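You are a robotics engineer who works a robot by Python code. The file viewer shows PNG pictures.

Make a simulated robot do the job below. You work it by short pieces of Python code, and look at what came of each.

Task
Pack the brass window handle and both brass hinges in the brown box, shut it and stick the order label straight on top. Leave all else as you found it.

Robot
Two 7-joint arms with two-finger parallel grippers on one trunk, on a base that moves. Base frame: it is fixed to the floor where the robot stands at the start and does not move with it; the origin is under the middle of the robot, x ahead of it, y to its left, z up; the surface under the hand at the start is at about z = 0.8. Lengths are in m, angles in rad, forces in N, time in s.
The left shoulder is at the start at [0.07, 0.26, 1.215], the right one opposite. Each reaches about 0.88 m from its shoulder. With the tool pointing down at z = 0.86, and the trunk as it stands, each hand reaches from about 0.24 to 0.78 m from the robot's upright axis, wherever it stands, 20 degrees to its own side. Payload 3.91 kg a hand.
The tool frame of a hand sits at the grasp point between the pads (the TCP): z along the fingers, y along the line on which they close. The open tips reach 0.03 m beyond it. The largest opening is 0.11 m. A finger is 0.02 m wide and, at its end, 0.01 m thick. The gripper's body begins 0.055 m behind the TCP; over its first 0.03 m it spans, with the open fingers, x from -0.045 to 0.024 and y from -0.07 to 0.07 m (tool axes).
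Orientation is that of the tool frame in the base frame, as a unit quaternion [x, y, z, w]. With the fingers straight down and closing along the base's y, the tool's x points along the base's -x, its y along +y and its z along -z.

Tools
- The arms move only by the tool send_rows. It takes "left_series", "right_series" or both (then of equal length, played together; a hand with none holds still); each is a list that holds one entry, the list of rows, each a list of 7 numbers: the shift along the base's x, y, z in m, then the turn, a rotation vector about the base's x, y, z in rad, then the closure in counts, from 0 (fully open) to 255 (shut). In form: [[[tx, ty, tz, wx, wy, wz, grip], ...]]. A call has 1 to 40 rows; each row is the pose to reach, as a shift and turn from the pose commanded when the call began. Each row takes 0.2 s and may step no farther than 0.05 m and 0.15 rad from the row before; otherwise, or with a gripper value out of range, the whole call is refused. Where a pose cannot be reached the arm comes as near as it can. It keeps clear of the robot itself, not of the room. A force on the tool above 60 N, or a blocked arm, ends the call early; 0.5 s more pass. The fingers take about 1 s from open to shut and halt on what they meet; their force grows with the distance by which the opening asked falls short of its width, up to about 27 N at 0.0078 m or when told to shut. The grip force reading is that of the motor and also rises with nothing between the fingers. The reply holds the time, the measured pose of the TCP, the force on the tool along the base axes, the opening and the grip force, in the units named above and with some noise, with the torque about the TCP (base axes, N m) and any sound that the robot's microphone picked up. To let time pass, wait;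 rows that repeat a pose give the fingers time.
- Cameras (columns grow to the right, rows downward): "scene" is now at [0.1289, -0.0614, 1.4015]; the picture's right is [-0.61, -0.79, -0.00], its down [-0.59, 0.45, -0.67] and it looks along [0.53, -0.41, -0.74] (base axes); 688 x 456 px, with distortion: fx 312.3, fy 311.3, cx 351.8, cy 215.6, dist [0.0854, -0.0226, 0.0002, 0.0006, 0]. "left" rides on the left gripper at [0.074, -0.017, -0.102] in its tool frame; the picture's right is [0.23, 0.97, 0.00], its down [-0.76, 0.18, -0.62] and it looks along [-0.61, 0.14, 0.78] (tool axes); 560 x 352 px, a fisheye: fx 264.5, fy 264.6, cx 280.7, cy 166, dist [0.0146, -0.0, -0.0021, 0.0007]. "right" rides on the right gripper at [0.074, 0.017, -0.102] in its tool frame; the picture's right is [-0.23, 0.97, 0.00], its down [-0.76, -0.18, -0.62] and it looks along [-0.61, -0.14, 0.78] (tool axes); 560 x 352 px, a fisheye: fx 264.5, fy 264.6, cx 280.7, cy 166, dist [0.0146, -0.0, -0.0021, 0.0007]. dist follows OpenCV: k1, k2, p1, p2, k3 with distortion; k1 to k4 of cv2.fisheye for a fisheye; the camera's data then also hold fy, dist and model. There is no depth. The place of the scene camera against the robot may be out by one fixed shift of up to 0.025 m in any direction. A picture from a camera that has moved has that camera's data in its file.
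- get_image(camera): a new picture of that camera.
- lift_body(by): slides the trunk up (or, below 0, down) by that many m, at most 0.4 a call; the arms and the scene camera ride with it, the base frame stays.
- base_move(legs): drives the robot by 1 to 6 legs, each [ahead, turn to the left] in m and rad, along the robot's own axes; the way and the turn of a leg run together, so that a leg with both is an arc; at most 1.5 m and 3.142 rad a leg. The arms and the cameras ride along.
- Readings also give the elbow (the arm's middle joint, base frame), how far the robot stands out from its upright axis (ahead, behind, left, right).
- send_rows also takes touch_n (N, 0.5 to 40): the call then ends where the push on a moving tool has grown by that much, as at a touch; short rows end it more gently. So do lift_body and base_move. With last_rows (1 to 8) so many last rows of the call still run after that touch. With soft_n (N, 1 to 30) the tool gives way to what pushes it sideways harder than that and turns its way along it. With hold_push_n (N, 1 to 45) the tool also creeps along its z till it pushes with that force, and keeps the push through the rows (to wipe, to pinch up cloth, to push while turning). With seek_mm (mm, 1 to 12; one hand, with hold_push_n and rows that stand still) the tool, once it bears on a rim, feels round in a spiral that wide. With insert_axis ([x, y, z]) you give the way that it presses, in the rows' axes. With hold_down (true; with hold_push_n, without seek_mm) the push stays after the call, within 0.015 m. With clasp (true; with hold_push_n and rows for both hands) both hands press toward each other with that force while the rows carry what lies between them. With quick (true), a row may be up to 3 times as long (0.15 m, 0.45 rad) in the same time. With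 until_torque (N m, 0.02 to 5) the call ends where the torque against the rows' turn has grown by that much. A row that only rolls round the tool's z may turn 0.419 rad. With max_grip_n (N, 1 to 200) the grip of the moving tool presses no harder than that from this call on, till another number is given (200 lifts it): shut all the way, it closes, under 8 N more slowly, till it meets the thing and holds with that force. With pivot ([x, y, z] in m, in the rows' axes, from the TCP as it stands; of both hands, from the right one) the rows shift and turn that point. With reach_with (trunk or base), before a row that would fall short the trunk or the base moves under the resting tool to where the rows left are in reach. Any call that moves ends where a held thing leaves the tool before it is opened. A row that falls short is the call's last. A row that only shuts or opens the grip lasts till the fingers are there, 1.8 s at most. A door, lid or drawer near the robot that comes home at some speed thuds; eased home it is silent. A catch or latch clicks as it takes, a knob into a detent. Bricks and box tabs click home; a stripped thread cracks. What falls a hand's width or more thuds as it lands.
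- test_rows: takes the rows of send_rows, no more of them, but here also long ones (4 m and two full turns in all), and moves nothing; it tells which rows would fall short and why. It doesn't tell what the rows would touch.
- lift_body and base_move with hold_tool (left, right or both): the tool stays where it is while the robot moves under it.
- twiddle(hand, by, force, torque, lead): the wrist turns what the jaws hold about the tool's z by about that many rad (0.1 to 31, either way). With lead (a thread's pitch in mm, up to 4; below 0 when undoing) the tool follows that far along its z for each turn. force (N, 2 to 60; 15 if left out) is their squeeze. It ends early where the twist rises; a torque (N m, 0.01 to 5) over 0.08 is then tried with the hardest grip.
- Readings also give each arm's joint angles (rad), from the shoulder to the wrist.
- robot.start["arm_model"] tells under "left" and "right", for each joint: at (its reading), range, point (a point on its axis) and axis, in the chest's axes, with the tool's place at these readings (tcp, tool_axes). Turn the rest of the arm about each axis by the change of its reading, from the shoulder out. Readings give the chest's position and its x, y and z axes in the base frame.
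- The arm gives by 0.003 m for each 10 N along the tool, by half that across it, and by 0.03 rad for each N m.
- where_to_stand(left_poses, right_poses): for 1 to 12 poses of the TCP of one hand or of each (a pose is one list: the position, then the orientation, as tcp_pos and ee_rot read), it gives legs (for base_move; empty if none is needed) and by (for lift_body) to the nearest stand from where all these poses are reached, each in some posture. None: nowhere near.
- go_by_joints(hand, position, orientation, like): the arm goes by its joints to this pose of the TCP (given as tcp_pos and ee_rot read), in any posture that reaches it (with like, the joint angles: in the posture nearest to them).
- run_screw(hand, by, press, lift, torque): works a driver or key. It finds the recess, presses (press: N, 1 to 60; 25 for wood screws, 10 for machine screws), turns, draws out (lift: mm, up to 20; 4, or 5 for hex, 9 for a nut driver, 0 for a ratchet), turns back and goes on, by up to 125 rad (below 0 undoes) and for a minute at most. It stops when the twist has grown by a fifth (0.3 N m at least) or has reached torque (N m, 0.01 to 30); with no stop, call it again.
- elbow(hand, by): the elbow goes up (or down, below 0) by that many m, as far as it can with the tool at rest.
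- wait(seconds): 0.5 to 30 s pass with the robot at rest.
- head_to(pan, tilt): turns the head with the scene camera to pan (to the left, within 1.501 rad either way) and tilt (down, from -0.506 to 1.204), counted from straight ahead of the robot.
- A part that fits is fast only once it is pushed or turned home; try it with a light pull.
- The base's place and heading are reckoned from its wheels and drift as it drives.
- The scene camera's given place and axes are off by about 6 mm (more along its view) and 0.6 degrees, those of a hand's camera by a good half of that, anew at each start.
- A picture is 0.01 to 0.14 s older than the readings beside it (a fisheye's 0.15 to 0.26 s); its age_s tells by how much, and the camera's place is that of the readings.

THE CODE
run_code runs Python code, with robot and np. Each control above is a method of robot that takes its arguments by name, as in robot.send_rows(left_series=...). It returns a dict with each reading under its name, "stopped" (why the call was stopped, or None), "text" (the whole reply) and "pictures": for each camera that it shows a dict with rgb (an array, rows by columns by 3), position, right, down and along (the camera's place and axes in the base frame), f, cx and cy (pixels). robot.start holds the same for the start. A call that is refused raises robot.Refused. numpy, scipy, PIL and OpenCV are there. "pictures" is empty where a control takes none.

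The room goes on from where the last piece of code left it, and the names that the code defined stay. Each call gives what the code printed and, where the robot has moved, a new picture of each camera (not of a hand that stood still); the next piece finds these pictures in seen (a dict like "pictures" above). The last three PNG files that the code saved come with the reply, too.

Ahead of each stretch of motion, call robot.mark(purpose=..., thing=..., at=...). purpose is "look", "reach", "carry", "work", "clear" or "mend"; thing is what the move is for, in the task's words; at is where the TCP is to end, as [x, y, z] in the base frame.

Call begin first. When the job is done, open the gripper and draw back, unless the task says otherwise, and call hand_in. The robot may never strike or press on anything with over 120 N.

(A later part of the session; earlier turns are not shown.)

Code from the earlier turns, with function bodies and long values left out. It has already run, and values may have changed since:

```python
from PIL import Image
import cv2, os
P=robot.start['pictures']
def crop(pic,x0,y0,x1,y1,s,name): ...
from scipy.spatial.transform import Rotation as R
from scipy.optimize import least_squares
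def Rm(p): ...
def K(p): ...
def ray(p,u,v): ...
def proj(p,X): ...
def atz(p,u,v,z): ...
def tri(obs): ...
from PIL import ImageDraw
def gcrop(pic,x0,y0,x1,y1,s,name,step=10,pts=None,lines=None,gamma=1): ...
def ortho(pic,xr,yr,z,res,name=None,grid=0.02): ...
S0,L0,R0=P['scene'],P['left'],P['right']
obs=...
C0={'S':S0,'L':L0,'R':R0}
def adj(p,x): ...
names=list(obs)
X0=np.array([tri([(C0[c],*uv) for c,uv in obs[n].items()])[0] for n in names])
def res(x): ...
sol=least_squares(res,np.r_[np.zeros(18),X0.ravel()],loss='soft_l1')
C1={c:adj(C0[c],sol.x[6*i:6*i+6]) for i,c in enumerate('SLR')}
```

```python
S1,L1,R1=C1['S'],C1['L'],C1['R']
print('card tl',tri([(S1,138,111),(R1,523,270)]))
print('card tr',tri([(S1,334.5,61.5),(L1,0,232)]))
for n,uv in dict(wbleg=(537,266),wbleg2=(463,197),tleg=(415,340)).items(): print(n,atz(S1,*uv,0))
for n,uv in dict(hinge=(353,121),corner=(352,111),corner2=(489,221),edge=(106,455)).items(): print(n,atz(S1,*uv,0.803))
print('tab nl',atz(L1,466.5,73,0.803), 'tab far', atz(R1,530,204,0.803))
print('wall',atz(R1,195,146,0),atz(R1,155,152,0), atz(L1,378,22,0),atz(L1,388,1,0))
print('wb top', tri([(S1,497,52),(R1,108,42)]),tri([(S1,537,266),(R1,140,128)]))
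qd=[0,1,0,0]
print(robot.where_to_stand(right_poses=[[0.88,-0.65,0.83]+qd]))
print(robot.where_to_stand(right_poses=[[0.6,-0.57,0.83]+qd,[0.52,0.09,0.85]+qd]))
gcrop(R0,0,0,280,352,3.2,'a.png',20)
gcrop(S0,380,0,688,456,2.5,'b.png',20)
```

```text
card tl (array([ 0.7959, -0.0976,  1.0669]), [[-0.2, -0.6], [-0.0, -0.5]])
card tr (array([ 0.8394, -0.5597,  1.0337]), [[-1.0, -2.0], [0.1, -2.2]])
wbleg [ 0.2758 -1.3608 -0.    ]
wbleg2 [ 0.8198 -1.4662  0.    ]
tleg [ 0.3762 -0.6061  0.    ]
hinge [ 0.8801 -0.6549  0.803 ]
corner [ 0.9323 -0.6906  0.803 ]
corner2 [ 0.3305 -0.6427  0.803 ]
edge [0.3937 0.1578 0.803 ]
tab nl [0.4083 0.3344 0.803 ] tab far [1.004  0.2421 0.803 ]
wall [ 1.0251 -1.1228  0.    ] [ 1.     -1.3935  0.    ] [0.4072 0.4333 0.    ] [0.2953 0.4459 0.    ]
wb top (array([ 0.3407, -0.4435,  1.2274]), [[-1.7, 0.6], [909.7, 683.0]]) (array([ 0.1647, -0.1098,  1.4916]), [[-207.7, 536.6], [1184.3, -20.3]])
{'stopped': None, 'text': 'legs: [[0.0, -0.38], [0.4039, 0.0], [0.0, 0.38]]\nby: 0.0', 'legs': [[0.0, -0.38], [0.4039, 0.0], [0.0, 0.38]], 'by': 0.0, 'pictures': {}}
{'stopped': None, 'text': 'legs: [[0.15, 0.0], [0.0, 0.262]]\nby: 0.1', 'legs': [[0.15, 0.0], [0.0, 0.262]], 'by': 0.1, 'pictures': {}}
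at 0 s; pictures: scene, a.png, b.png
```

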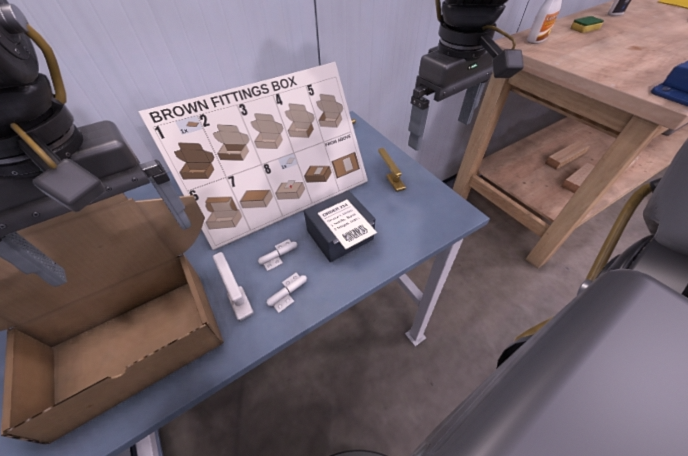

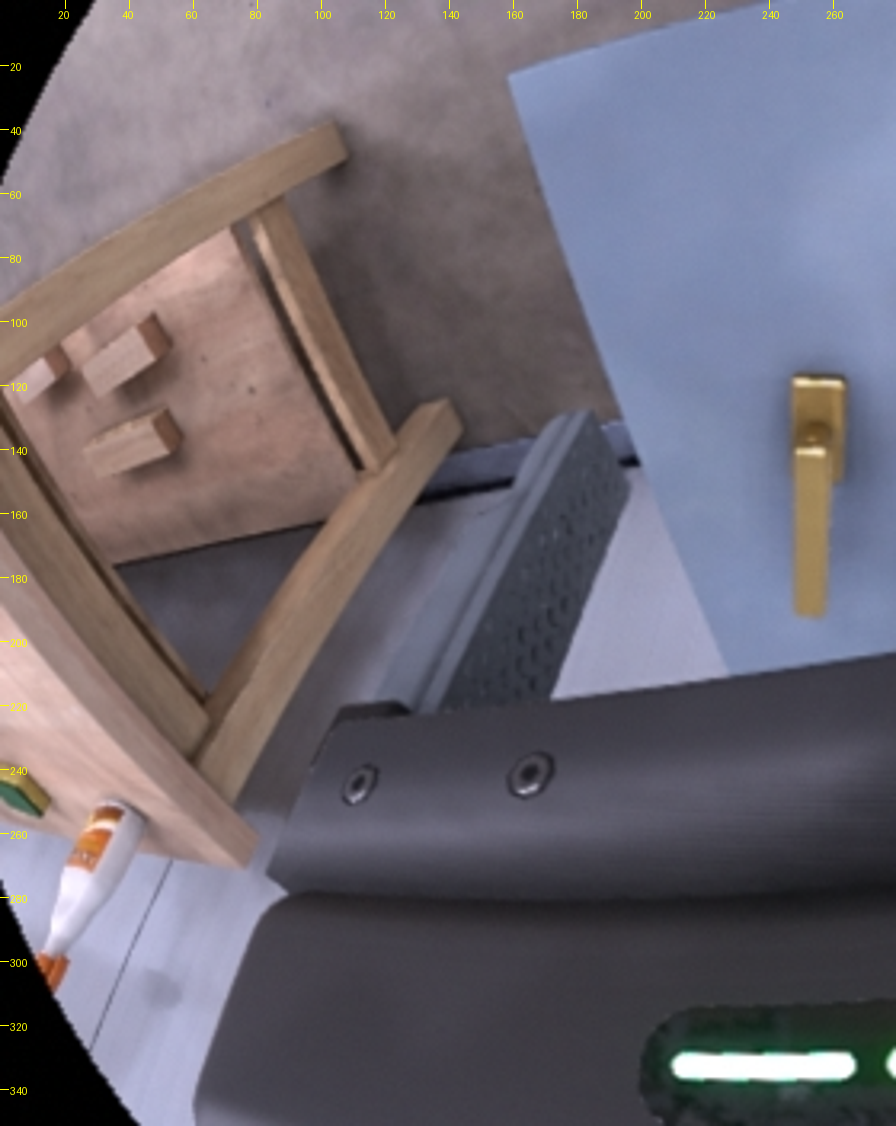

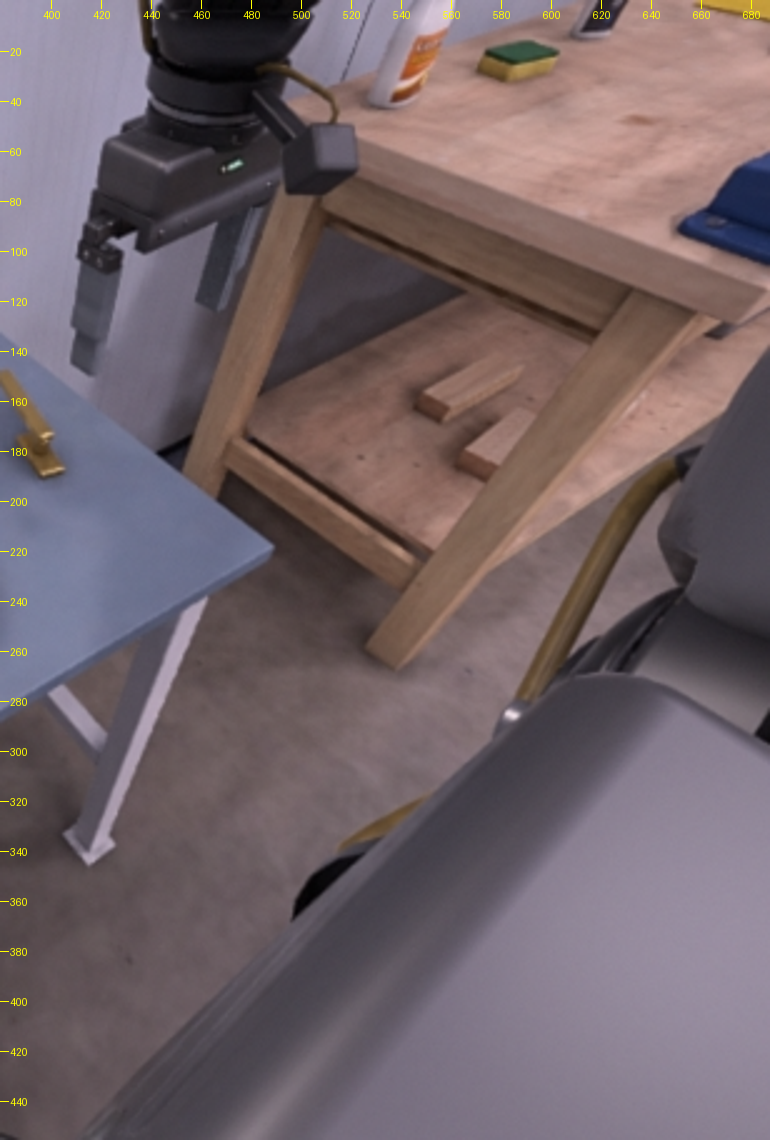

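```python
AM=robot.start['arm_model']
def fk(side,q,full=False):
    m=AM[side]; Rr=np.eye(3); t=np.zeros(3); pts=[]; axs=[]
    for i in range(7):
        p=np.array(m['point'][i]); a=np.array(m['axis'][i]); a=a/np.linalg.norm(a)
        pts.append(Rr@p+t); axs.append(Rr@a)
        Ri=R.from_rotvec(a*(q[i]-m['at'][i])).as_matrix()
        t=Rr@(p-Ri@p)+t; Rr=Rr@Ri
    pos=Rr@np.array(m['tcp'])+t; M=Rr@np.array(m['tool_axes']).T
    return (pos,M,np.array(pts),np.array(axs)) if full else (pos,M)
def ik(side,pos,M,q0,it=150):
    lo,hi=np.array(AM[side]['range']).T; q=np.clip(np.array(q0,float),lo,hi)
    for k in range(it):
        p,Mq,pts,axs=fk(side,q,True)
        e=np.r_[pos-p,0.25*R.from_matrix(M@Mq.T).as_rotvec()]
        if np.linalg.norm(e)<3e-4: break
        J=np.r_[np.cross(axs,p-pts).T,0.25*axs.T]
        free=np.ones(7,bool)
        for _ in range(3):
            Jf=J*free; dq=Jf.T@np.linalg.solve(Jf@Jf.T+1e-4*np.eye(6),e)
            bad=((q<=lo+1e-6)&(dq<0))|((q>=hi-1e-6)&(dq>0))
            if not bad.any(): break
            free&=~bad
        dq*=min(1,0.3/max(abs(dq).max(),1e-9)); q=np.clip(q+dq,lo,hi)
    return q,np.linalg.norm(e)
st=robot.start
for s in ('left','right'): print(fk(s,st[s+'_joint angles'])[0]+st['chest position'],st[s+'_tcp_pos'])
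def Rz(a): return R.from_euler('z',a,degrees=True).as_matrix()
def Ry(a): return R.from_euler('y',a,degrees=True).as_matrix()
def Rx(a): return R.from_euler('x',a,degrees=True).as_matrix()
MD=np.diag([-1.,1,-1])
def ori(yaw=0,tilt=0,roll=0): # tilt>0: fingers lean toward heading yaw; roll about tool z
    return Rz(yaw)@Ry(-tilt)@MD@Rz(roll)
def quat(M): return R.from_matrix(M).as_quat().tolist()
def trow(side,poses,g=0):
    p0=np.array(st[side+'_tcp_pos']);M0=R.from_quat(st[side+'_ee_rot']).as_matrix()
    return [list(np.array(p)-p0)+list(R.from_matrix(M@M0.T).as_rotvec())+[g] for p,M in poses]
for poses in ([([0.6,-0.57,0.95],ori(-18)),([0.6,-0.57,0.83],ori(-18))],[([0.52,0.09,1.0],ori(0)),([0.52,0.09,0.85],ori(0))],[([0.52,0.09,1.0],ori(70)),([0.52,0.09,0.85],ori(70))]):
    print(robot.test_rows(right_series=[trow('right',poses)])['text'])
```

```text
[ 0.4575 -0.0082  1.1153] [0.4566, -0.009, 1.1164]
[ 0.4155 -0.4775  1.1012] [0.4162, -0.4785, 1.1011]
right hand would fall short: row 2 (row 2: joint 1, 2 at its end (1 is at the shoulder); short by 0.111 m and 0.0 rad; another posture of the arm reaches the last pose; with reach_with the robot looks for a place from which the rows are in reach)
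right hand would fall short: row 1, 2 (row 1: joint 1, 2, 5, 7 at its end (1 is at the shoulder); short by 0.331 m and 0.0 rad; no clear posture reaches the last pose from here; it does with the base 0.1 m ahead and 0.0 to the left and the trunk moved by 0.15; it does with the tool turned by [0.524, 0.0, 0.0] rad about the base axes; with reach_with the robot looks for a place from which the rows are in reach)
right hand would fall short: row 1, 2 (row 1: joint 1, 2 at its end (1 is at the shoulder); short by 0.32 m and 0.663 rad; no clear posture reaches the last pose from here; it does with the base 0.1 m ahead and 0.0 to the left and the trunk moved by 0.15; it does with the tool turned by [0.471, 0.227, 0.0] rad about the base axes; with reach_with the robot looks for a place from which the rows are in reach)
at 0 s; pictures: scene
```

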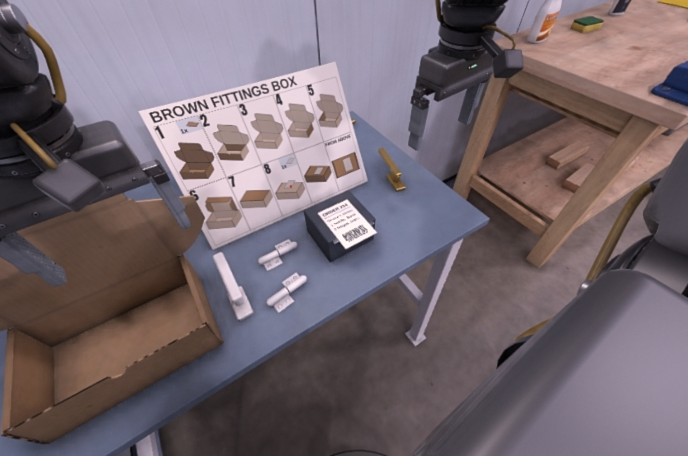

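```python
rng=np.random.default_rng(0)
def tochest(pos,M,base):
    bx,by,h,cz=base; Rb=Rz(h); return Rb.T@(np.array(pos)-[bx,by,cz]),Rb.T@M
def margin(side,q):
    lo,hi=np.array(AM[side]['range']).T; return np.minimum(q-lo,hi-q)
def fam(side,pos,M,base,n=25,show=True):
    p,Mc=tochest(pos,M,base); lo,hi=np.array(AM[side]['range']).T; out=[]
    for i in range(n):
        q,e=ik(side,p,Mc,rng.uniform(lo,hi),80)
        if e<1e-3:
            el=Rz(base[2])@fk(side,q,True)[2][3]+[base[0],base[1],base[3]]
            out.append((margin(side,q).min(),q,el))
    out.sort(key=lambda a:-a[0])
    if show:
        for m,q,el in out[:show if show>1 else 4]: print('  ',round(m,2),q.round(2),el.round(2))
        if not out: print('   none')
    return out
import time;t0=time.time()
b0=(0,0,0,1.215)
for n,p,M,b in [('handle',[0.575,-0.564,0.835],ori(-18),b0),('handle low',[0.575,-0.564,0.835],ori(-18),(0,0,0,1.05)),('box',[0.51,0.06,0.84],ori(86),b0),('box -',[0.51,0.06,0.84],ori(-94),b0),('box2',[0.51,0.06,0.84],ori(86),(0.1,0,15,1.215)),('box2',[0.51,0.06,0.84],ori(86),(0.1,0,15,1.1))]:
    print(n); fam('right',p,M,b,show=6)
print(time.time()-t0)
u=np.array([-np.sin(np.radians(-3.5)),np.cos(np.radians(-3.5)),0]); f=np.array([u[1],-u[0],0])
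H0=np.array([0.598,-0.027,0.888])
for nm,uv in dict(lidtop=(131,199),wingtop=(192,196),wingc=(204,217),flap=(123,192)).items():
    d=ray(S1,*uv);o=S1['position']
    for ang in (105,115,125,135):
        a=np.radians(ang); ld=-f*np.cos(a)+np.array([0,0,np.sin(a)]); n=np.cross(ld,u)
        X=o+d*((H0-o)@n)/(d@n); print(nm,ang,X,round((X-H0)@ld,3),round((X-H0)@u,3))
```

```text
handle
   0.12 [ 1.64  0.75 -2.45  0.96 -0.87  0.49  2.25] [ 0.36 -0.5   1.21]
   0.04 [ 1.68  0.37  2.52  1.01  0.69  0.55 -2.85] [ 0.42 -0.41  1.23]
   0.04 [ 1.28  0.76 -1.31  0.58 -1.43 -0.16  1.66] [ 0.35 -0.5   1.14]
   0.01 [ 0.93  0.55  0.45  0.54 -1.45 -1.64  1.07] [ 0.34 -0.47  1.05]
   0.0 [ 1.32  0.3   1.43  0.52  1.46 -0.3  -2.04] [ 0.41 -0.4   1.13]
   0.0 [ 1.68  0.73 -2.57  0.99 -0.77  0.53  2.33] [ 0.36 -0.5   1.22]
handle low
   0.31 [ 1.94  0.26  2.19  1.11  1.05  0.63 -2.69] [ 0.41 -0.38  1.16]
   0.11 [-1.03  2.45  0.32  1.17 -0.87  0.7   2.36] [ 0.34 -0.49  1.18]
   0.11 [-1.04  2.43  0.38  1.15 -0.93  0.68  2.32] [ 0.34 -0.5   1.17]
   0.1 [-1.05  2.42  0.42  1.14 -0.97  0.66  2.29] [ 0.34 -0.5   1.17]
   0.08 [-1.07  2.41  0.46  1.13 -1.01  0.64  2.26] [ 0.34 -0.5   1.17]
   0.06 [-0.99  2.51  0.15  1.22 -0.66  0.75  2.49] [ 0.34 -0.48  1.19]
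box
   0.18 [ 1.5  -0.22 -1.92  1.16 -1.24  0.07  1.47] [ 0.43 -0.15  1.18]
   0.12 [ 1.66 -0.29 -2.23  1.25 -0.94  0.28  1.67] [ 0.43 -0.13  1.23]
   0.07 [ 1.73 -0.33 -2.37  1.29 -0.77  0.35  1.78] [ 0.42 -0.12  1.25]
   0.04 [ 1.38 -0.2  -1.67  1.08 -1.43 -0.13  1.35] [ 0.43 -0.16  1.14]
   0.01 [ 0.54 -0.35 -0.55  1.36  0.04 -2.   -0.9 ] [ 0.27 -0.11  0.93]
   0.01 [ 0.54 -0.35 -0.55  1.36  0.05 -2.   -0.91] [ 0.27 -0.12  0.93]
box -
   0.13 [ 1.64 -0.27 -2.18  1.24 -0.99  0.25 -1.51] [ 0.43 -0.13  1.22]
   0.11 [ 1.43 -0.2  -1.77  1.11 -1.36 -0.05 -1.75] [ 0.43 -0.15  1.16]
   0.06 [ 1.74 -0.34 -2.4   1.3  -0.74  0.37 -1.34] [ 0.42 -0.11  1.25]
   0.03 [ 1.38 -0.2  -1.67  1.08 -1.43 -0.14 -1.8 ] [ 0.43 -0.16  1.14]
   0.0 [ 0.58 -0.32 -0.67  1.35  0.31 -2.01  2.07] [ 0.28 -0.12  0.93]
   0.0 [ 0.57 -0.32 -0.66  1.35  0.31 -2.01  2.08] [ 0.28 -0.12  0.93]
box2
   0.4 [ 1.69  0.01 -2.17  1.9  -0.97 -0.08  2.17] [ 0.59 -0.11  1.24]
   0.0 [ 1.37  0.13 -1.71  1.85 -1.47 -0.23  2.06] [ 0.6  -0.15  1.14]
box2
   0.42 [ 2.    0.02 -2.12  2.05 -0.91  0.15  2.29] [ 0.57 -0.12  1.24]
   0.34 [ 2.07 -0.03 -2.22  2.06 -0.78  0.17  2.31] [ 0.55 -0.11  1.26]
   0.0 [ 2.28 -0.25 -2.57  2.07 -0.29  0.21  2.4 ] [ 0.49 -0.05  1.32]
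8.283254623413086
lidtop 105 [ 0.6325 -0.0226  1.0154] 0.132 0.006
lidtop 115 [ 0.6515 -0.0203  1.0016] 0.125 0.01
lidtop 125 [ 0.6692 -0.0182  0.9887] 0.123 0.013
lidtop 135 [ 0.6867 -0.0161  0.9759] 0.124 0.016
wingtop 105 [ 0.6198 -0.1001  0.986 ] 0.101 -0.072
wingtop 115 [ 0.6339 -0.1007  0.9746] 0.096 -0.071
wingtop 125 [ 0.6469 -0.1012  0.9641] 0.093 -0.071
wingtop 135 [ 0.6595 -0.1016  0.9539] 0.093 -0.071
wingc 105 [ 0.6078 -0.1004  0.9411] 0.055 -0.073
wingc 115 [ 0.6151 -0.1007  0.9343] 0.051 -0.073
wingc 125 [ 0.6217 -0.1009  0.9282] 0.049 -0.072
wingc 135 [ 0.628  -0.1012  0.9224] 0.049 -0.072
flap 105 [ 0.6365 -0.0194  1.0295] 0.147 0.01
flap 115 [ 0.6578 -0.0167  1.0147] 0.14 0.014
flap 125 [ 0.6779 -0.0142  1.0008] 0.138 0.018
flap 135 [ 0.6979 -0.0117  0.9868] 0.14 0.021
at 0 s; pictures: none, as the robot has not moved
```

```python
print(tri([(S1,192,196),(L1,177,183)]),tri([(S1,204,217),(L1,187.5,155)]))
robot.mark(purpose="look",thing="brown box and the floor at the table",at=[0.4566,-0.009,1.1164])
r=robot.head_to(pan=0.25,tilt=1.15)
print(r['text'])
Sa=robot.get_image(camera='scene')['pictures']['scene']
print({a:b for a,b in Sa.items() if a!='rgb'})
gcrop(Sa,0,0,688,456,2,'a.png',20,gamma=0.75)
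```

```text
(array([ 0.5971, -0.0993,  1.0044]), [[-0.0, -0.0], [0.0, -0.0]]) (array([ 0.5933, -0.1001,  0.9548]), [[0.0, -0.2], [0.2, -0.2]])
t: 1.6
left_tcp_pos: [0.4566, -0.009, 1.1164]
left_ee_rot: [0.001, 1.0, 0.0, 0.0]
left_ft_force: [-0.8, 0.1, -0.2]
left_moment: [0.01, -0.02, -0.01]
left_width: 0.11
left_grasp_force: 0.1
left_joint angles: [2.281, -0.044, -1.988, 1.737, -1.004, 0.628, -2.901]
left_elbow: [0.3645, 0.2138, 1.4505]
right_tcp_pos: [0.4162, -0.4785, 1.1011]
right_ee_rot: [-0.001, 1.0, 0.0, 0.0]
right_ft_force: [-0.5, -0.5, -0.4]
right_moment: [0.01, 0.0, -0.02]
right_width: 0.1102
right_grasp_force: 0.0
right_joint angles: [-0.38, 2.251, 0.302, 2.009, -1.133, 0.489, 2.356]
right_elbow: [0.1904, -0.5511, 1.4335]
trunk travel left (down, up): [-0.725, 0.215]
robot x, y, heading: [-0.0005, -0.0009, 0.002]
stands out: [0.507, 0.284, 0.323, 0.632]
chest position: [0.0007, -0.0, 1.2149]
chest axes: [[1.0, 0.0, -0.0002], [0.0, 1.0, 0.0002], [0.0002, -0.0002, 1.0]]
head pan, tilt: [0.251, 1.152]
{'position': array([0.12  , 0.0175, 1.3742]), 'right': array([ 0.2483, -0.9687, -0.0003]), 'down': array([-0.8849, -0.2267, -0.4069]), 'along': array([ 0.3941,  0.1013, -0.9135]), 'f': 312.3, 'cx': 351.8, 'cy': 215.6, 'fy': 311.3, 'dist': array([ 0.0854, -0.0226,  0.0002,  0.0006,  0.    ]), 'model': 'radial', 'age_s': 0.113}
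at 2 s; pictures: scene, a.png
```

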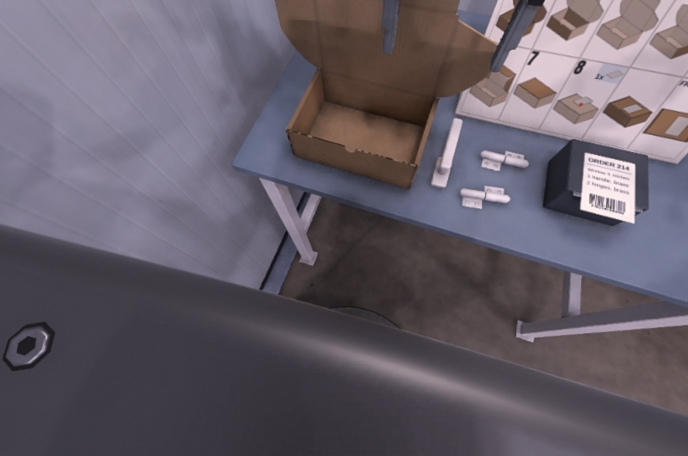

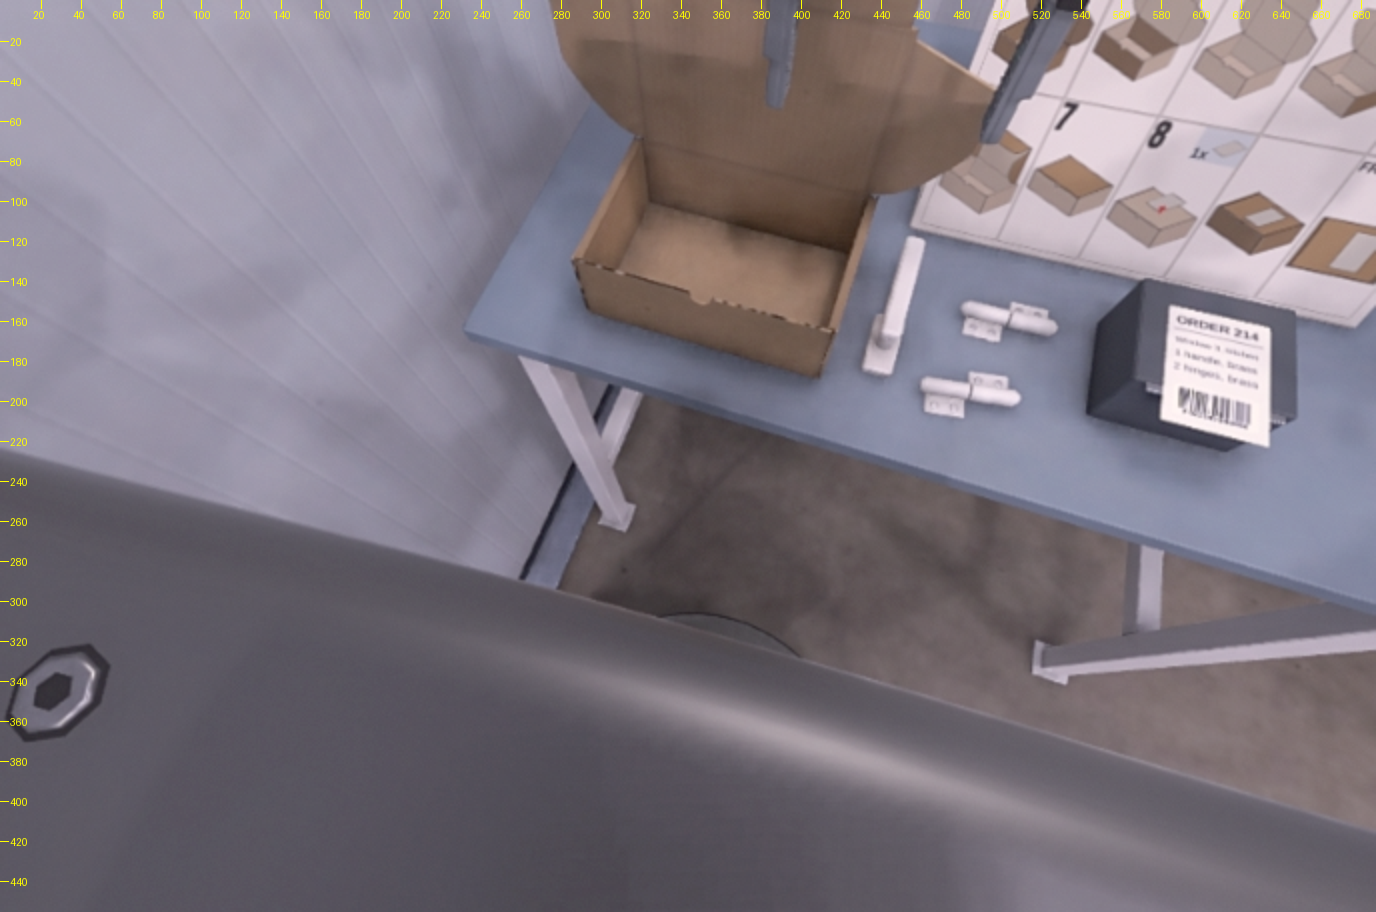

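```python
W={n:tri([(C1[c],*uv) for c,uv in obs[n].items()])[0] for n in names}
gcrop(Sa,400,90,688,240,4.7,'a.png',10,pts=np.array([W[n]+[-0.0064,0.0205,0.024] for n in names]))
gcrop(Sa,260,0,520,200,5,'b.png',10,gamma=0.7)
```

```text
at 2 s; pictures: a.png, b.png
```

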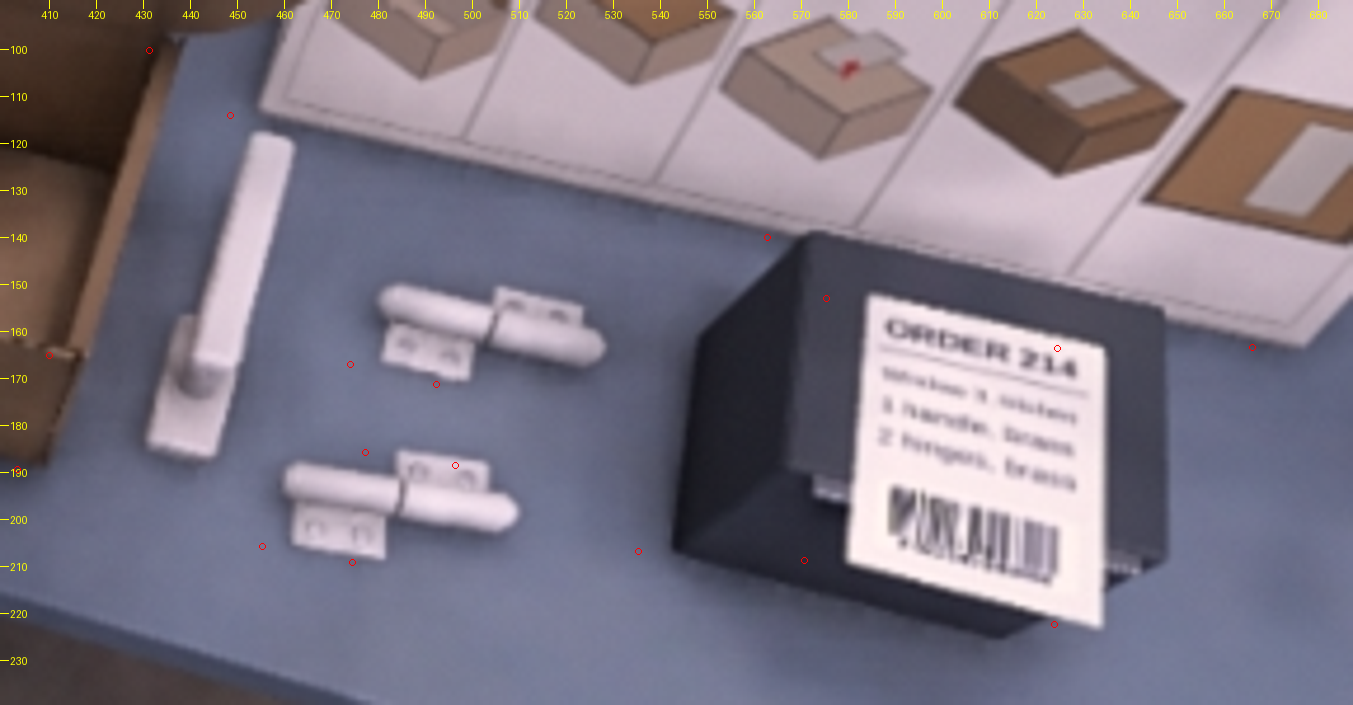

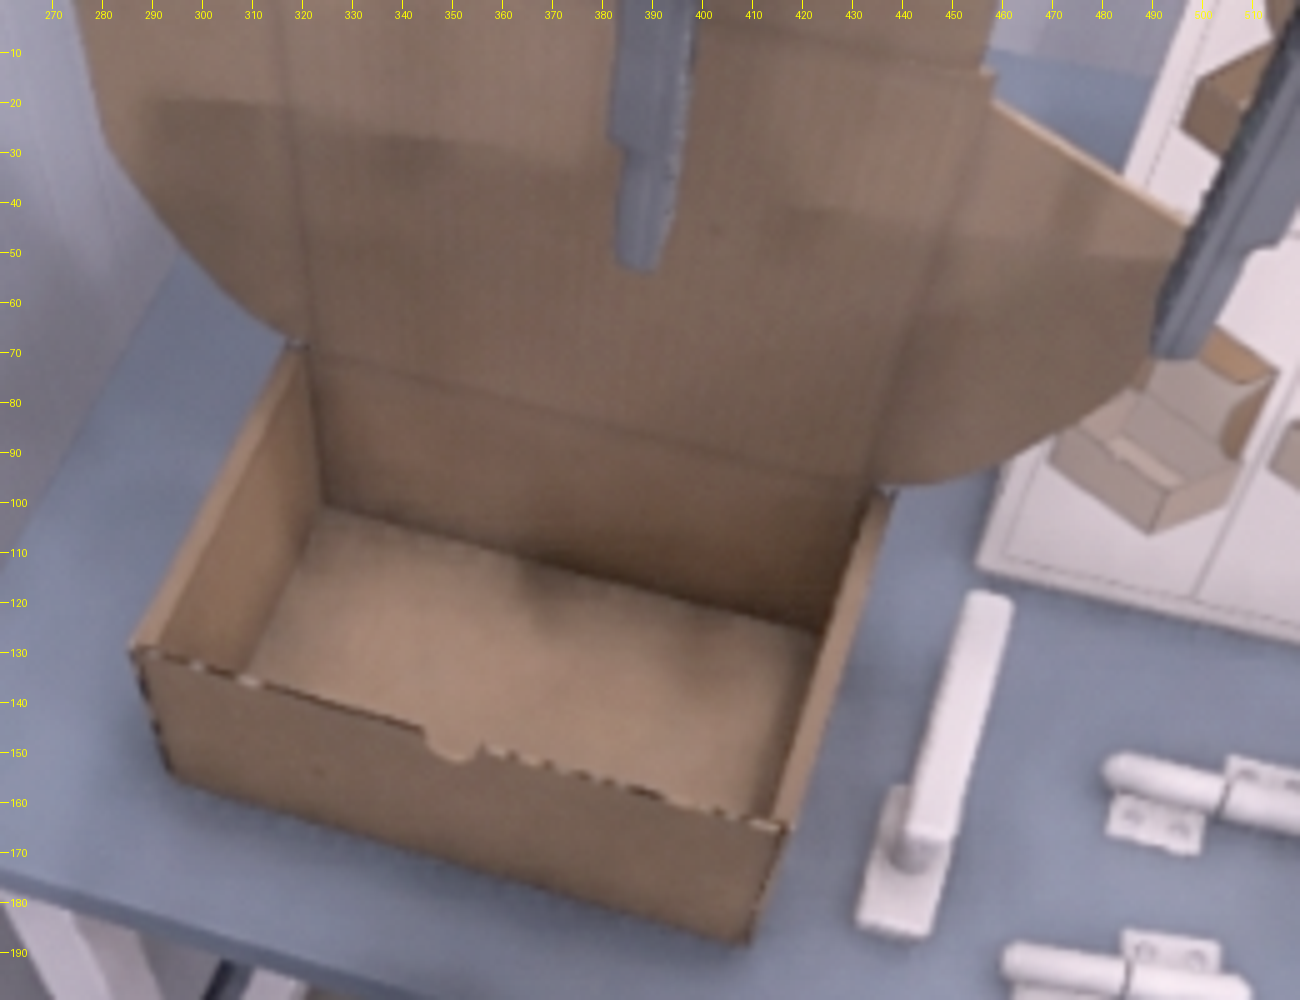

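```python
add={'lab_fl':(584.3,152),'lab_fr':(634.5,163.5),'lab_nr':(634,223),'lab_nl':(579.5,208.8),'h_nl':(461.5,205),'h_nr':(481.3,208.3),'h_fr':(503.5,187.7),'h_fl':(484,185.3),'h2_nl':(480.5,166.7),'h2_nr':(499.3,170.3),'card_bl':(454.5,113),'card_br':(677,163.5),'box_nrb':(409.5,188.3),'box_nrt':(417.3,165),'box_frt':(438.3,98),'box_nlt':(285,129),'pr_flt':(571,139),'pr_nlb':(542.5,207)}
for n,uv in add.items(): obs[n]['A']=uv
obs['box_nlb']={'S':(48,442.5),'A':(293.5,154.5),'L':(412,77.5)}
obs['box_flb']={'S':(51,346),'A':(324,100.5)}
obs['box_flt']={'S':(7,330),'A':(316.5,69.5)}
obs['tab_nl']={'A':(232,164),'L':(466.5,73)}
obs['lid_tr']={'S':(131,199),'A':(458.5,14)}
obs['wing_top']={'S':(192,196),'L':(177,183)}
obs['wing_c']={'S':(204,217),'L':(187.5,155)}
obs['tleg']={'S':(415.5,345),'A':(533,341)}
del obs['tab_nr']
C0['A']=Sa; kind={'S':'scene','A':'scene','L':'left','R':'right'}
CAL={'scene':np.zeros(9),'left':np.zeros(6),'right':np.zeros(6)}
def cal(p,k,c=None,head=0):
    x=(c or CAL)[k]; M=Rm(p); q=dict(p); q['position']=np.array(p['position'])+M@x[:3]
    if k=='scene': q['position']=q['position']+Rz(head)@x[6:9]
    M=M@R.from_rotvec(x[3:6]).as_matrix(); q['right'],q['down'],q['along']=M.T; return q
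names=list(obs)
def unp(x): return {'scene':x[:9],'left':x[9:15],'right':x[15:21]}
X0=np.array([tri([(C0[c],*uv) for c,uv in obs[n].items()])[0] for n in names])
X0[names.index('tleg')]=[0.36,-0.6,0]
tabpts=['box_nrb','box_nlb','pr_nlb','tab_nl']
def res(x):
    cc=unp(x); C={c:cal(C0[c],kind[c],cc) for c in C0}; X=x[22:].reshape(-1,3); r=[]
    for c in C:
        js=[j for j,n in enumerate(names) if c in obs[n]]
        r+=list(((proj(C[c],X[js])-np.array([obs[names[j]][c] for j in js]))/0.5).ravel())
    r+=list(x[:3]/0.012)+list(x[3:6]/0.007)+list(x[6:9]/0.012)
    for i in (9,15): r+=list(x[i:i+3]/0.0025)+list(x[i+3:i+6]/0.005)
    r+=[(X[names.index(n),2]-x[21])/0.0015 for n in tabpts]+[X[names.index('tleg'),2]/0.005]
    return np.array(r)
sol=least_squares(res,np.r_[np.zeros(21),0.8,X0.ravel()],loss='soft_l1')
CAL=unp(sol.x);print(CAL,sol.x[21],sol.cost)
C1={c:cal(C0[c],kind[c]) for c in C0}; S1,L1,R1,A1=[C1[c] for c in 'SLRA']
W={n:sol.x[22:].reshape(-1,3)[j] for j,n in enumerate(names)}
for n in names: print(n,W[n],[np.round(proj(C1[c],W[n])[0]-uv,1).tolist() for c,uv in obs[n].items()])
print('left leg',atz(A1,312,265,0),'skirting',atz(A1,278,293,0),atz(A1,294,257,0))
for z in (0.15,0.25,0.35): print('base',z,[np.round(np.hypot(*atz(A1,*uv,z)[:2]),3) for uv in ((327,308),(345,305.5),(375,312),(399,328))], np.hypot(*atz(S1,360,451,z)[:2]))
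print('chest edge',[atz(A1,350,312,z) for z in (1.3,1.25,1.2,1.0)])
```

```text
{'scene': array([ 0.0053,  0.0029,  0.0153, -0.0013, -0.0074, -0.0048,  0.0009, -0.0107, -0.0118]), 'left': array([ 0.0017, -0.0014,  0.0007,  0.0001, -0.0053, -0.0006]), 'right': array([-0.0008,  0.0022, -0.0005, -0.0029,  0.    ,  0.0025])} 0.8046758698609934 62.736279447632576
lab_fl [ 0.5444 -0.2989  0.8774] [[-0.1, -0.0], [-0.0, 0.0], [0.1, 0.1]]
lab_fr [ 0.5384 -0.3738  0.8787] [[0.2, 0.3], [0.1, 0.1], [0.0, -0.1], [0.1, -0.2]]
lab_nr [ 0.4249 -0.3656  0.8777] [[-0.1, 0.1], [-0.1, -0.3], [-0.1, 0.2], [0.0, -0.1]]
lab_nl [ 0.4304 -0.29    0.8773] [[-0.4, -0.1], [-0.1, -0.1], [-0.1, -0.2], [-0.0, -0.1]]
h_nl [ 0.4313 -0.1298  0.8054] [[-0.3, -0.3], [0.1, -0.0], [-0.1, -0.1], [0.1, 0.2]]
h_nr [ 0.4335 -0.1656  0.8051] [[0.2, -0.2], [0.1, 0.1], [0.1, 0.1], [-0.1, 0.3]]
h_fr [ 0.4883 -0.2014  0.8058] [[0.1, -0.2], [0.1, -0.1], [0.1, 0.2], [-0.1, 0.2]]
h_fl [ 0.4854 -0.1656  0.8055] [[-0.4, -0.2], [-0.1, 0.0], [-0.2, -0.6], [-0.0, -0.1]]
h2_nl [ 0.5274 -0.1551  0.8055] [[0.3, 0.3], [0.1, 0.1], [0.0, -0.1], [0.1, -0.4]]
h2_nr [ 0.5264 -0.1911  0.8054] [[0.2, 0.1], [0.0, 0.4], [0.1, -0.0], [0.0, 0.2]]
card_bl [ 0.6466 -0.0865  0.8103] [[0.1, 0.1], [0.2, 0.3], [-0.0, -0.4], [0.3, -0.1]]
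card_br [ 0.6184 -0.5028  0.8081] [[0.3, 0.4], [-0.1, -0.5], [0.0, 0.6], [-0.1, -0.3]]
box_nrb [ 0.4429 -0.0274  0.805 ] [[-0.0, 0.2], [-0.5, -0.0], [0.1, 0.3], [-0.3, 0.2]]
box_nrt [ 0.4437 -0.026   0.8873] [[0.9, -0.4], [0.2, -0.1], [-1.0, -0.3]]
box_frt [ 0.598  -0.0387  0.8883] [[-0.5, 0.1], [-0.8, -0.0], [0.1, 0.3], [-0.2, 0.4]]
box_nlt [0.4585 0.2187 0.8857] [[-0.0, -0.1], [0.3, 0.3], [0.2, 0.8]]
pr_flt [ 0.5721 -0.2807  0.8733] [[-0.0, -0.4], [0.8, -0.3], [0.3, -0.1]]
pr_nlb [ 0.4656 -0.2731  0.8045] [[0.1, 0.1], [0.3, -0.1], [0.3, -0.2]]
bh_tip [ 0.6774 -0.5963  0.8385] [[-0.7, -0.0], [-0.1, -0.2], [-0.1, 0.0]]
bh_head [ 0.5618 -0.5601  0.8396] [[-0.1, 0.6], [-0.3, 0.5], [-0.0, -0.1]]
bh_base [ 0.5377 -0.5512  0.8107] [[0.5, 0.4], [-0.1, 0.9], [0.1, -0.1]]
box_nlb [0.4601 0.2182 0.805 ] [[-0.7, 0.0], [0.2, 0.5], [-2.7, -0.0]]
box_flb [0.6124 0.1982 0.81  ] [[0.2, 0.2], [-0.0, -0.4]]
box_flt [0.6151 0.2074 0.8872] [[0.2, 0.3], [-0.1, -0.6]]
tab_nl [0.4083 0.3317 0.8042] [[0.1, -0.3], [0.1, -0.2]]
lid_tr [ 0.5888 -0.0272  1.0481] [[-0.3, -0.4], [0.1, 0.5]]
wing_top [ 0.597  -0.0988  1.0047] [[-0.0, 0.0], [-0.0, 0.0]]
wing_c [ 0.5934 -0.0998  0.9554] [[0.0, -0.3], [0.1, -0.1]]
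tleg [ 0.353  -0.6145  0.001 ] [[5.3, -0.7], [-10.7, -0.0]]
left leg [0.4272 0.2705 0.    ] skirting [0.2766 0.3718 0.    ] [0.4418 0.3589 0.    ]
base 0.15 [np.float64(0.288), np.float64(0.289), np.float64(0.287), np.float64(0.286)] 0.28398715728837726
base 0.25 [np.float64(0.274), np.float64(0.275), np.float64(0.274), np.float64(0.272)] 0.2734436900924135
base 0.35 [np.float64(0.259), np.float64(0.261), np.float64(0.26), np.float64(0.257)] 0.2629100089428469
chest edge [array([0.131 , 0.0046, 1.3   ]), array([0.1367, 0.0066, 1.25  ]), array([0.1424, 0.0087, 1.2   ]), array([0.1651, 0.0169, 1.    ])]
at 2 s; pictures: none, as the robot has not moved
```

```python
def _rod(a,t):
    c,s=np.cos(t),np.sin(t);x,y,z=a;C=1-c
    return np.array([[c+x*x*C,x*y*C-z*s,x*z*C+y*s],[y*x*C+z*s,c+y*y*C,y*z*C-x*s],[z*x*C-y*s,z*y*C+x*s,c+z*z*C]])
_AM={s:(np.array(AM[s]['point']),np.array(AM[s]['axis'])/np.linalg.norm(AM[s]['axis'],axis=1)[:,None],np.array(AM[s]['at']),np.array(AM[s]['tcp']),np.array(AM[s]['tool_axes']).T) for s in AM}
def fk(side,q,full=False):
    Pp,Aa,at,tcp,TA=_AM[side]; Rr=np.eye(3); t=np.zeros(3); pts=np.zeros((7,3)); axs=np.zeros((7,3))
    for i in range(7):
        p=Pp[i]; pts[i]=Rr@p+t; axs[i]=Rr@Aa[i]
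        Rr=Rr@_rod(Aa[i],q[i]-at[i]); t=pts[i]-Rr@p
    return (Rr@tcp+t,Rr@TA,pts,axs) if full else (Rr@tcp+t,Rr@TA)
def ikc(side,pos,M,q0,it=60,gain=0.05):
    # IK that also keeps joints off their ends
    lo,hi=np.array(AM[side]['range']).T; q=np.clip(np.array(q0,float),lo,hi)
    for k in range(it):
        p,Mq,pts,axs=fk(side,q,True)
        e=np.r_[pos-p,0.25*cv2.Rodrigues(M@Mq.T)[0].ravel()]
        J=np.r_[np.cross(axs,p-pts).T,0.25*axs.T]
        Ji=J.T@np.linalg.inv(J@J.T+1e-4*np.eye(6))
        g=np.exp(-(q-lo)/0.2)-np.exp(-(hi-q)/0.2)
        dq=Ji@e+(np.eye(7)-Ji@J)@g*(gain*4 if k<it-5 else 0)
        dq*=min(1,0.3/max(abs(dq).max(),1e-9)); q=np.clip(q+dq,lo,hi)
    return ik(side,pos,M,q,15)
def solve(side,p,M,base,seed,it=40):
    pc,Mc=tochest(p,M,base); q,e=ikc(side,pc,Mc,seed,it)
    pts=fk(side,q,True)[2]@Rz(base[2]).T+[base[0],base[1],base[3]]
    return q,e,margin(side,q).min(),pts
seedR=np.array([1.7,0.3,-2.1,1.3,-0.9,0.4,2.0])
T=[('handle',[0.575,-0.564,0.84],ori(-18)),('hinge',[0.88,-0.62,0.83],ori(0,10)),('hinge2',[0.86,-0.52,0.83],ori(0,0)),('boxH',[0.5,0.05,0.845],ori(86)),('boxh',[0.55,0.13,0.84],ori(86))]
for b in [(0.17,-0.28,15,1.215),(0.17,-0.28,25,1.215),(0.17,-0.28,35,1.215),(0.17,-0.28,25,1.12),(0.17,-0.22,25,1.12),(0.17,-0.22,15,1.12),(0.17,-0.22,15,1.215),(0.19,-0.2,20,1.17)]:
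    print(b,[(n,round(e,3),round(m,2)) for n,p,M in T for q,e,m,pts in [solve('right',p,M,b,seedR)]])
```

```text
(0.17, -0.28, 15, 1.215) [('handle', np.float64(0.034), np.float64(0.0)), ('hinge', np.float64(0.0), np.float64(0.48)), ('hinge2', np.float64(0.0), np.float64(0.37)), ('boxH', np.float64(0.058), np.float64(0.0)), ('boxh', np.float64(0.147), np.float64(0.0))]
(0.17, -0.28, 25, 1.215) [('handle', np.float64(0.027), np.float64(0.0)), ('hinge', np.float64(0.0), np.float64(0.49)), ('hinge2', np.float64(0.0), np.float64(0.37)), ('boxH', np.float64(0.01), np.float64(0.0)), ('boxh', np.float64(0.083), np.float64(0.0))]
(0.17, -0.28, 35, 1.215) [('handle', np.float64(0.0), np.float64(0.0)), ('hinge', np.float64(0.0), np.float64(0.51)), ('hinge2', np.float64(0.0), np.float64(0.36)), ('boxH', np.float64(0.0), np.float64(0.13)), ('boxh', np.float64(0.013), np.float64(0.0))]
(0.17, -0.28, 25, 1.12) [('handle', np.float64(0.021), np.float64(0.0)), ('hinge', np.float64(0.0), np.float64(0.29)), ('hinge2', np.float64(0.0), np.float64(0.25)), ('boxH', np.float64(0.008), np.float64(0.0)), ('boxh', np.float64(0.057), np.float64(0.0))]
(0.17, -0.22, 25, 1.12) [('handle', np.float64(0.0), np.float64(0.0)), ('hinge', np.float64(0.0), np.float64(0.28)), ('hinge2', np.float64(0.0), np.float64(0.23)), ('boxH', np.float64(0.0), np.float64(0.09)), ('boxh', np.float64(0.014), np.float64(0.0))]
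(0.17, -0.22, 15, 1.12) [('handle', np.float64(0.024), np.float64(0.0)), ('hinge', np.float64(0.0), np.float64(0.35)), ('hinge2', np.float64(0.0), np.float64(0.28)), ('boxH', np.float64(0.017), np.float64(0.0)), ('boxh', np.float64(0.065), np.float64(0.0))]
(0.17, -0.22, 15, 1.215) [('handle', np.float64(0.005), np.float64(0.0)), ('hinge', np.float64(0.0), np.float64(0.5)), ('hinge2', np.float64(0.0), np.float64(0.38)), ('boxH', np.float64(0.018), np.float64(0.0)), ('boxh', np.float64(0.1), np.float64(0.0))]
(0.19, -0.2, 20, 1.17) [('handle', np.float64(0.004), np.float64(0.0)), ('hinge', np.float64(0.0), np.float64(0.41)), ('hinge2', np.float64(0.0), np.float64(0.31)), ('boxH', np.float64(0.0), np.float64(0.01)), ('boxh', np.float64(0.029), np.float64(0.0))]
at 2 s; pictures: none, as the robot has not moved
```

```python
# hand camera mount in tool frame, from start readings
MOUNT={}
for s,p in (('left',L0),('right',R0)):
    Mt=R.from_quat(st[s+'_ee_rot']).as_matrix(); MOUNT[s]=(Mt.T@(p['position']-np.array(st[s+'_tcp_pos'])),Mt.T@Rm(p)); print(MOUNT[s][0])
def camat(s,pos,M):
    q=dict(L0 if s=='left' else R0); q['position']=np.array(pos)+M@MOUNT[s][0]; q['right'],q['down'],q['along']=(M@MOUNT[s][1]).T; return q
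cbl,cbr=W['card_bl'],W['card_br']; ctl=tri([(S1,138,111),(R1,523,270)])[0]; ctr=ctl+cbr-cbl; print(ctl,ctr,proj(S1,ctr))
def vis(c,X):
    o=c['position']; n=np.cross(cbr-cbl,ctl-cbl); t=((cbl-o)@n)/((X-o)@n); Y=o+t[:,None]*(X-o)
    a=(Y-cbl)@(cbr-cbl)/np.sum((cbr-cbl)**2); b=(Y-cbl)@(ctl-cbl)/np.sum((ctl-cbl)**2)
    hid=(t>0)&(t<1)&(a>0)&(a<1)&(b>0)&(b<1)
    m=np.zeros((352,560),np.uint8); cv2.fillPoly(m,[np.array([(0,0),(560,0),(560,170),(470,167),(420,105),(385,82),(375,90),(410,178),(170,217),(196,150),(183,126),(130,218),(85,270),(0,270)])],1)
    Q=proj(c,X).round().astype(int); ok=(Q[:,0]>=0)&(Q[:,0]<560)&(Q[:,1]>=0)&(Q[:,1]<352)
    v=np.zeros(len(X),bool); v[ok]=m[Q[ok,1],Q[ok,0]]>0; return v&~hid
gx=np.arange(0.94,0.65,-0.04); gy=np.arange(-0.1,-0.69,-0.03); G=np.array([[x,y,0.81] for x in gx for y in gy])
for pos,M in [([0.6,-0.64,0.96],ori(10,25)),([0.6,-0.66,0.94],ori(15,30)),([0.62,-0.62,0.95],ori(-5,20))]:
    v=vis(camat('right',pos,M),G).reshape(len(gx),-1); print(pos); print('\n'.join(''.join('#' if a else '.' for a in r) for r in v))
    q,e,m,pts=solve('right',pos,M,b0,seedR); print(q,e,m)
    for s in np.linspace(0,1,7):
        p,Mq,pts,ax=fk('right',(1-s)*np.array(st['right_joint angles'])+s*q,True); print('   ',(p+[0,0,1.215]).round(2),(pts[3]+[0,0,1.215]).round(2),Mq[:,2].round(2))
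```

```text
[ 0.0743 -0.019  -0.1022]
[ 0.076   0.0195 -0.1012]
[ 0.7977 -0.0969  1.0674] [ 0.7696 -0.5131  1.0652] [[334.0689  61.616 ]]
[0.6, -0.64, 0.96]
..........##########
...........#########
............########
............########
.............#######
..............######
.............#######
.............#######
[ 1.7537  1.1069 -2.0018  1.0483 -0.9362  0.2815  1.4477] 8.439925428668695e-08 0.5298333412122554
    [ 0.41 -0.48  1.1 ] [ 0.19 -0.55  1.43] [ 0.  0. -1.]
    [ 0.4  -0.58  1.1 ] [ 0.1  -0.6   1.39] [ 0.18  0.09 -0.98]
    [ 0.38 -0.65  1.04] [ 0.06 -0.63  1.32] [ 0.31  0.17 -0.93]
    [ 0.4  -0.66  0.97] [ 0.07 -0.64  1.24] [ 0.37  0.26 -0.89]
    [ 0.45 -0.64  0.91] [ 0.13 -0.63  1.19] [ 0.39  0.3  -0.87]
    [ 0.52 -0.62  0.9 ] [ 0.2  -0.62  1.19] [ 0.38  0.25 -0.89]
    [ 0.6  -0.64  0.96] [ 0.26 -0.59  1.24] [ 0.42  0.07 -0.91]
[0.6, -0.66, 0.94]
.........###########
..........##########
...........#########
............########
.............#######
...........#..######
............########
.............#######
[ 1.6615  1.1349 -1.9776  0.973  -0.8024  0.3847  1.3224] 8.844600035573615e-08 0.5880618954075412
    [ 0.41 -0.48  1.1 ] [ 0.19 -0.55  1.43] [ 0.  0. -1.]
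    [ 0.4  -0.58  1.1 ] [ 0.11 -0.59  1.39] [ 0.19  0.1  -0.98]
    [ 0.39 -0.65  1.05] [ 0.07 -0.62  1.32] [ 0.33  0.19 -0.92]
    [ 0.4  -0.67  0.97] [ 0.07 -0.64  1.25] [ 0.41  0.27 -0.87]
    [ 0.45 -0.66  0.91] [ 0.12 -0.64  1.19] [ 0.44  0.31 -0.84]
    [ 0.52 -0.65  0.89] [ 0.19 -0.62  1.18] [ 0.45  0.28 -0.85]
    [ 0.6  -0.66  0.94] [ 0.26 -0.59  1.22] [ 0.48  0.13 -0.87]
[0.62, -0.62, 0.95]
.............#######
.............#######
..............######
..............######
............#.######
.............#.#####
.............#######
.............#######
[ 1.738   0.9872 -2.0253  1.005  -0.9984  0.1925  1.7595] 1.0619179935889331e-07 0.4677212241608949
    [ 0.41 -0.48  1.1 ] [ 0.19 -0.55  1.43] [ 0.  0. -1.]
    [ 0.39 -0.59  1.09] [ 0.11 -0.6   1.38] [ 0.18  0.09 -0.98]
    [ 0.38 -0.65  1.02] [ 0.07 -0.63  1.3 ] [ 0.29  0.18 -0.94]
    [ 0.4  -0.65  0.94] [ 0.09 -0.64  1.22] [ 0.33  0.26 -0.91]
    [ 0.46 -0.62  0.88] [ 0.15 -0.63  1.18] [ 0.31  0.29 -0.9 ]
    [ 0.54 -0.6   0.88] [ 0.23 -0.6   1.18] [ 0.29  0.21 -0.93]
    [ 0.62 -0.62  0.95] [ 0.3  -0.56  1.24] [ 0.34 -0.03 -0.94]
at 2 s; pictures: none, as the robot has not moved
```

```python
from scipy.interpolate import PchipInterpolator
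from scipy.spatial.transform import Slerp
st=r
GR={'left':0,'right':0}
def cnt(w): return float(np.clip(255*(1-w/0.11),0,255))
def cur(s): return np.array(st[s+'_tcp_pos']),R.from_quat(st[s+'_ee_rot']).as_matrix()
def base(): 
    x,y,h=st['robot x, y, heading']; return (st['chest position'][0],st['chest position'][1],np.degrees(h),st['chest position'][2])
def show(r,sides=('left','right')):
    print('t',r['t'],'stopped:',r['stopped'])
    for s in sides:
        print(s,'pos',r[s+'_tcp_pos'],'rot',r[s+'_ee_rot'],'F',r[s+'_ft_force'],'M',r[s+'_moment'],'w',r[s+'_width'],'g',r[s+'_grasp_force'],'\n   q',r[s+'_joint angles'],'elbow',r[s+'_elbow'])
    print('base',r['robot x, y, heading'],'chest',r['chest position'])
    known=('t:','left_','right_','trunk travel','robot x','stands out','chest ','head pan')
    for l in r['text'].split('\n'):
        if not l.startswith(known) or 'mean' in l: print('>>',l)
def spline(s,wps,v=0.04,w=0.13,n=None,start=None):
    p0,M0=start or cur(s); Ps=[p0];Ms=[M0];Gs=[GR[s]]
    for wp in wps:
        Ps.append(np.array(wp[0],float)); Ms.append(Ms[-1] if len(wp)<2 or wp[1] is None else wp[1]); Gs.append(Gs[-1] if len(wp)<3 or wp[2] is None else wp[2])
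    Rs=R.from_matrix(np.array(Ms))
    ds=[max(np.linalg.norm(Ps[i+1]-Ps[i])/v,(Rs[i+1]*Rs[i].inv()).magnitude()/w,1e-2) for i in range(len(wps))]
    S=np.r_[0,np.cumsum(ds)]; n=n or int(np.ceil(S[-1]*1.08+1))
    while True:
        wt=np.ones(n)
        if n>2: wt[0]=0.6; wt[-1]=0.45
        if n>6: wt[-2]=0.8
        t=np.minimum(np.cumsum(wt)/wt.sum()*S[-1],S[-1])
        Pt=PchipInterpolator(S,np.array(Ps))(t); Rt=Slerp(S,Rs)(t); Gt=np.interp(t,S,Gs)
        if np.linalg.norm(np.diff(np.r_[[p0],Pt],axis=0),axis=1).max()<0.049 and max([(Rt[0]*Rs[0].inv()).magnitude()]+[(Rt[i+1]*Rt[i].inv()).magnitude() for i in range(n-1)])<0.148: break
        n+=1
    return [(Pt[i],Rt[i].as_matrix(),Gt[i]) for i in range(n)]
def torows(s,poses,start=None):
    p0,M0=start or cur(s); rows=[]; prev=np.zeros(3)
    for p,M,g in poses:
        rv=R.from_matrix(M@M0.T).as_rotvec(); rows.append([float(a) for a in list(p-p0)+list(rv)+[round(g)]])
    return rows
def run(left=None,right=None,test=False,quiet=False,starts={},**kw):
    global st
    D={s:p for s,p in (('left',left),('right',right)) if p is not None}; n=max(len(p) for p in D.values())
    a={s+'_series':[torows(s,list(p)+[p[-1]]*(n-len(p)),starts.get(s))] for s,p in D.items()}
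    if test: print(n,'rows:',robot.test_rows(**a)['text']); return
    r=robot.send_rows(**a,**kw); st=r
    for s,p in D.items(): GR[s]=round(p[-1][2])
    if not quiet: show(r,list(D))
    return r
def shot(c):
    p=robot.get_image(camera=c)['pictures'][c]; return cal(p,c,head=base()[2])
pos,M=[0.58,-0.635,0.985],ori(8,22)
q,e,m,pts=solve('right',pos,M,b0,seedR); print(q,e,m)
robot.mark(purpose="reach",thing="brass window handle",at=pos)
st=robot.go_by_joints(hand='right',position=pos,orientation=quat(M),like=q.tolist()); show(st)
Rb=shot('right'); gcrop(Rb,0,0,560,352,2.4,'a.png',20)
```

```text
[ 1.8644  1.1354 -2.0395  1.1388 -1.0484  0.2378  1.5037] 8.69994596244068e-08 0.4176651403894671
t 6.5 stopped: None
left pos [0.4566, -0.0095, 1.1163] rot [0.001, 1.0, 0.001, 0.0] F [-0.1, -0.2, 0.3] M [-0.01, 0.05, -0.02] w 0.11 g 0.1 
   q [2.279, -0.044, -1.988, 1.735, -1.004, 0.627, -2.901] elbow [0.3602, 0.2153, 1.4511]
right pos [0.5787, -0.6344, 0.9845] rot [-0.069, 0.979, 0.014, 0.191] F [0.4, 0.1, -0.2] M [-0.02, 0.01, 0.0] w 0.1102 g 0.1 
   q [1.866, 1.138, -2.042, 1.145, -1.044, 0.237, 1.506] elbow [0.2501, -0.5919, 1.2576]
base [-0.0005, -0.0009, 0.002] chest [-0.0006, -0.0003, 1.2157]
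at 7 s; pictures: scene, right, a.png
```

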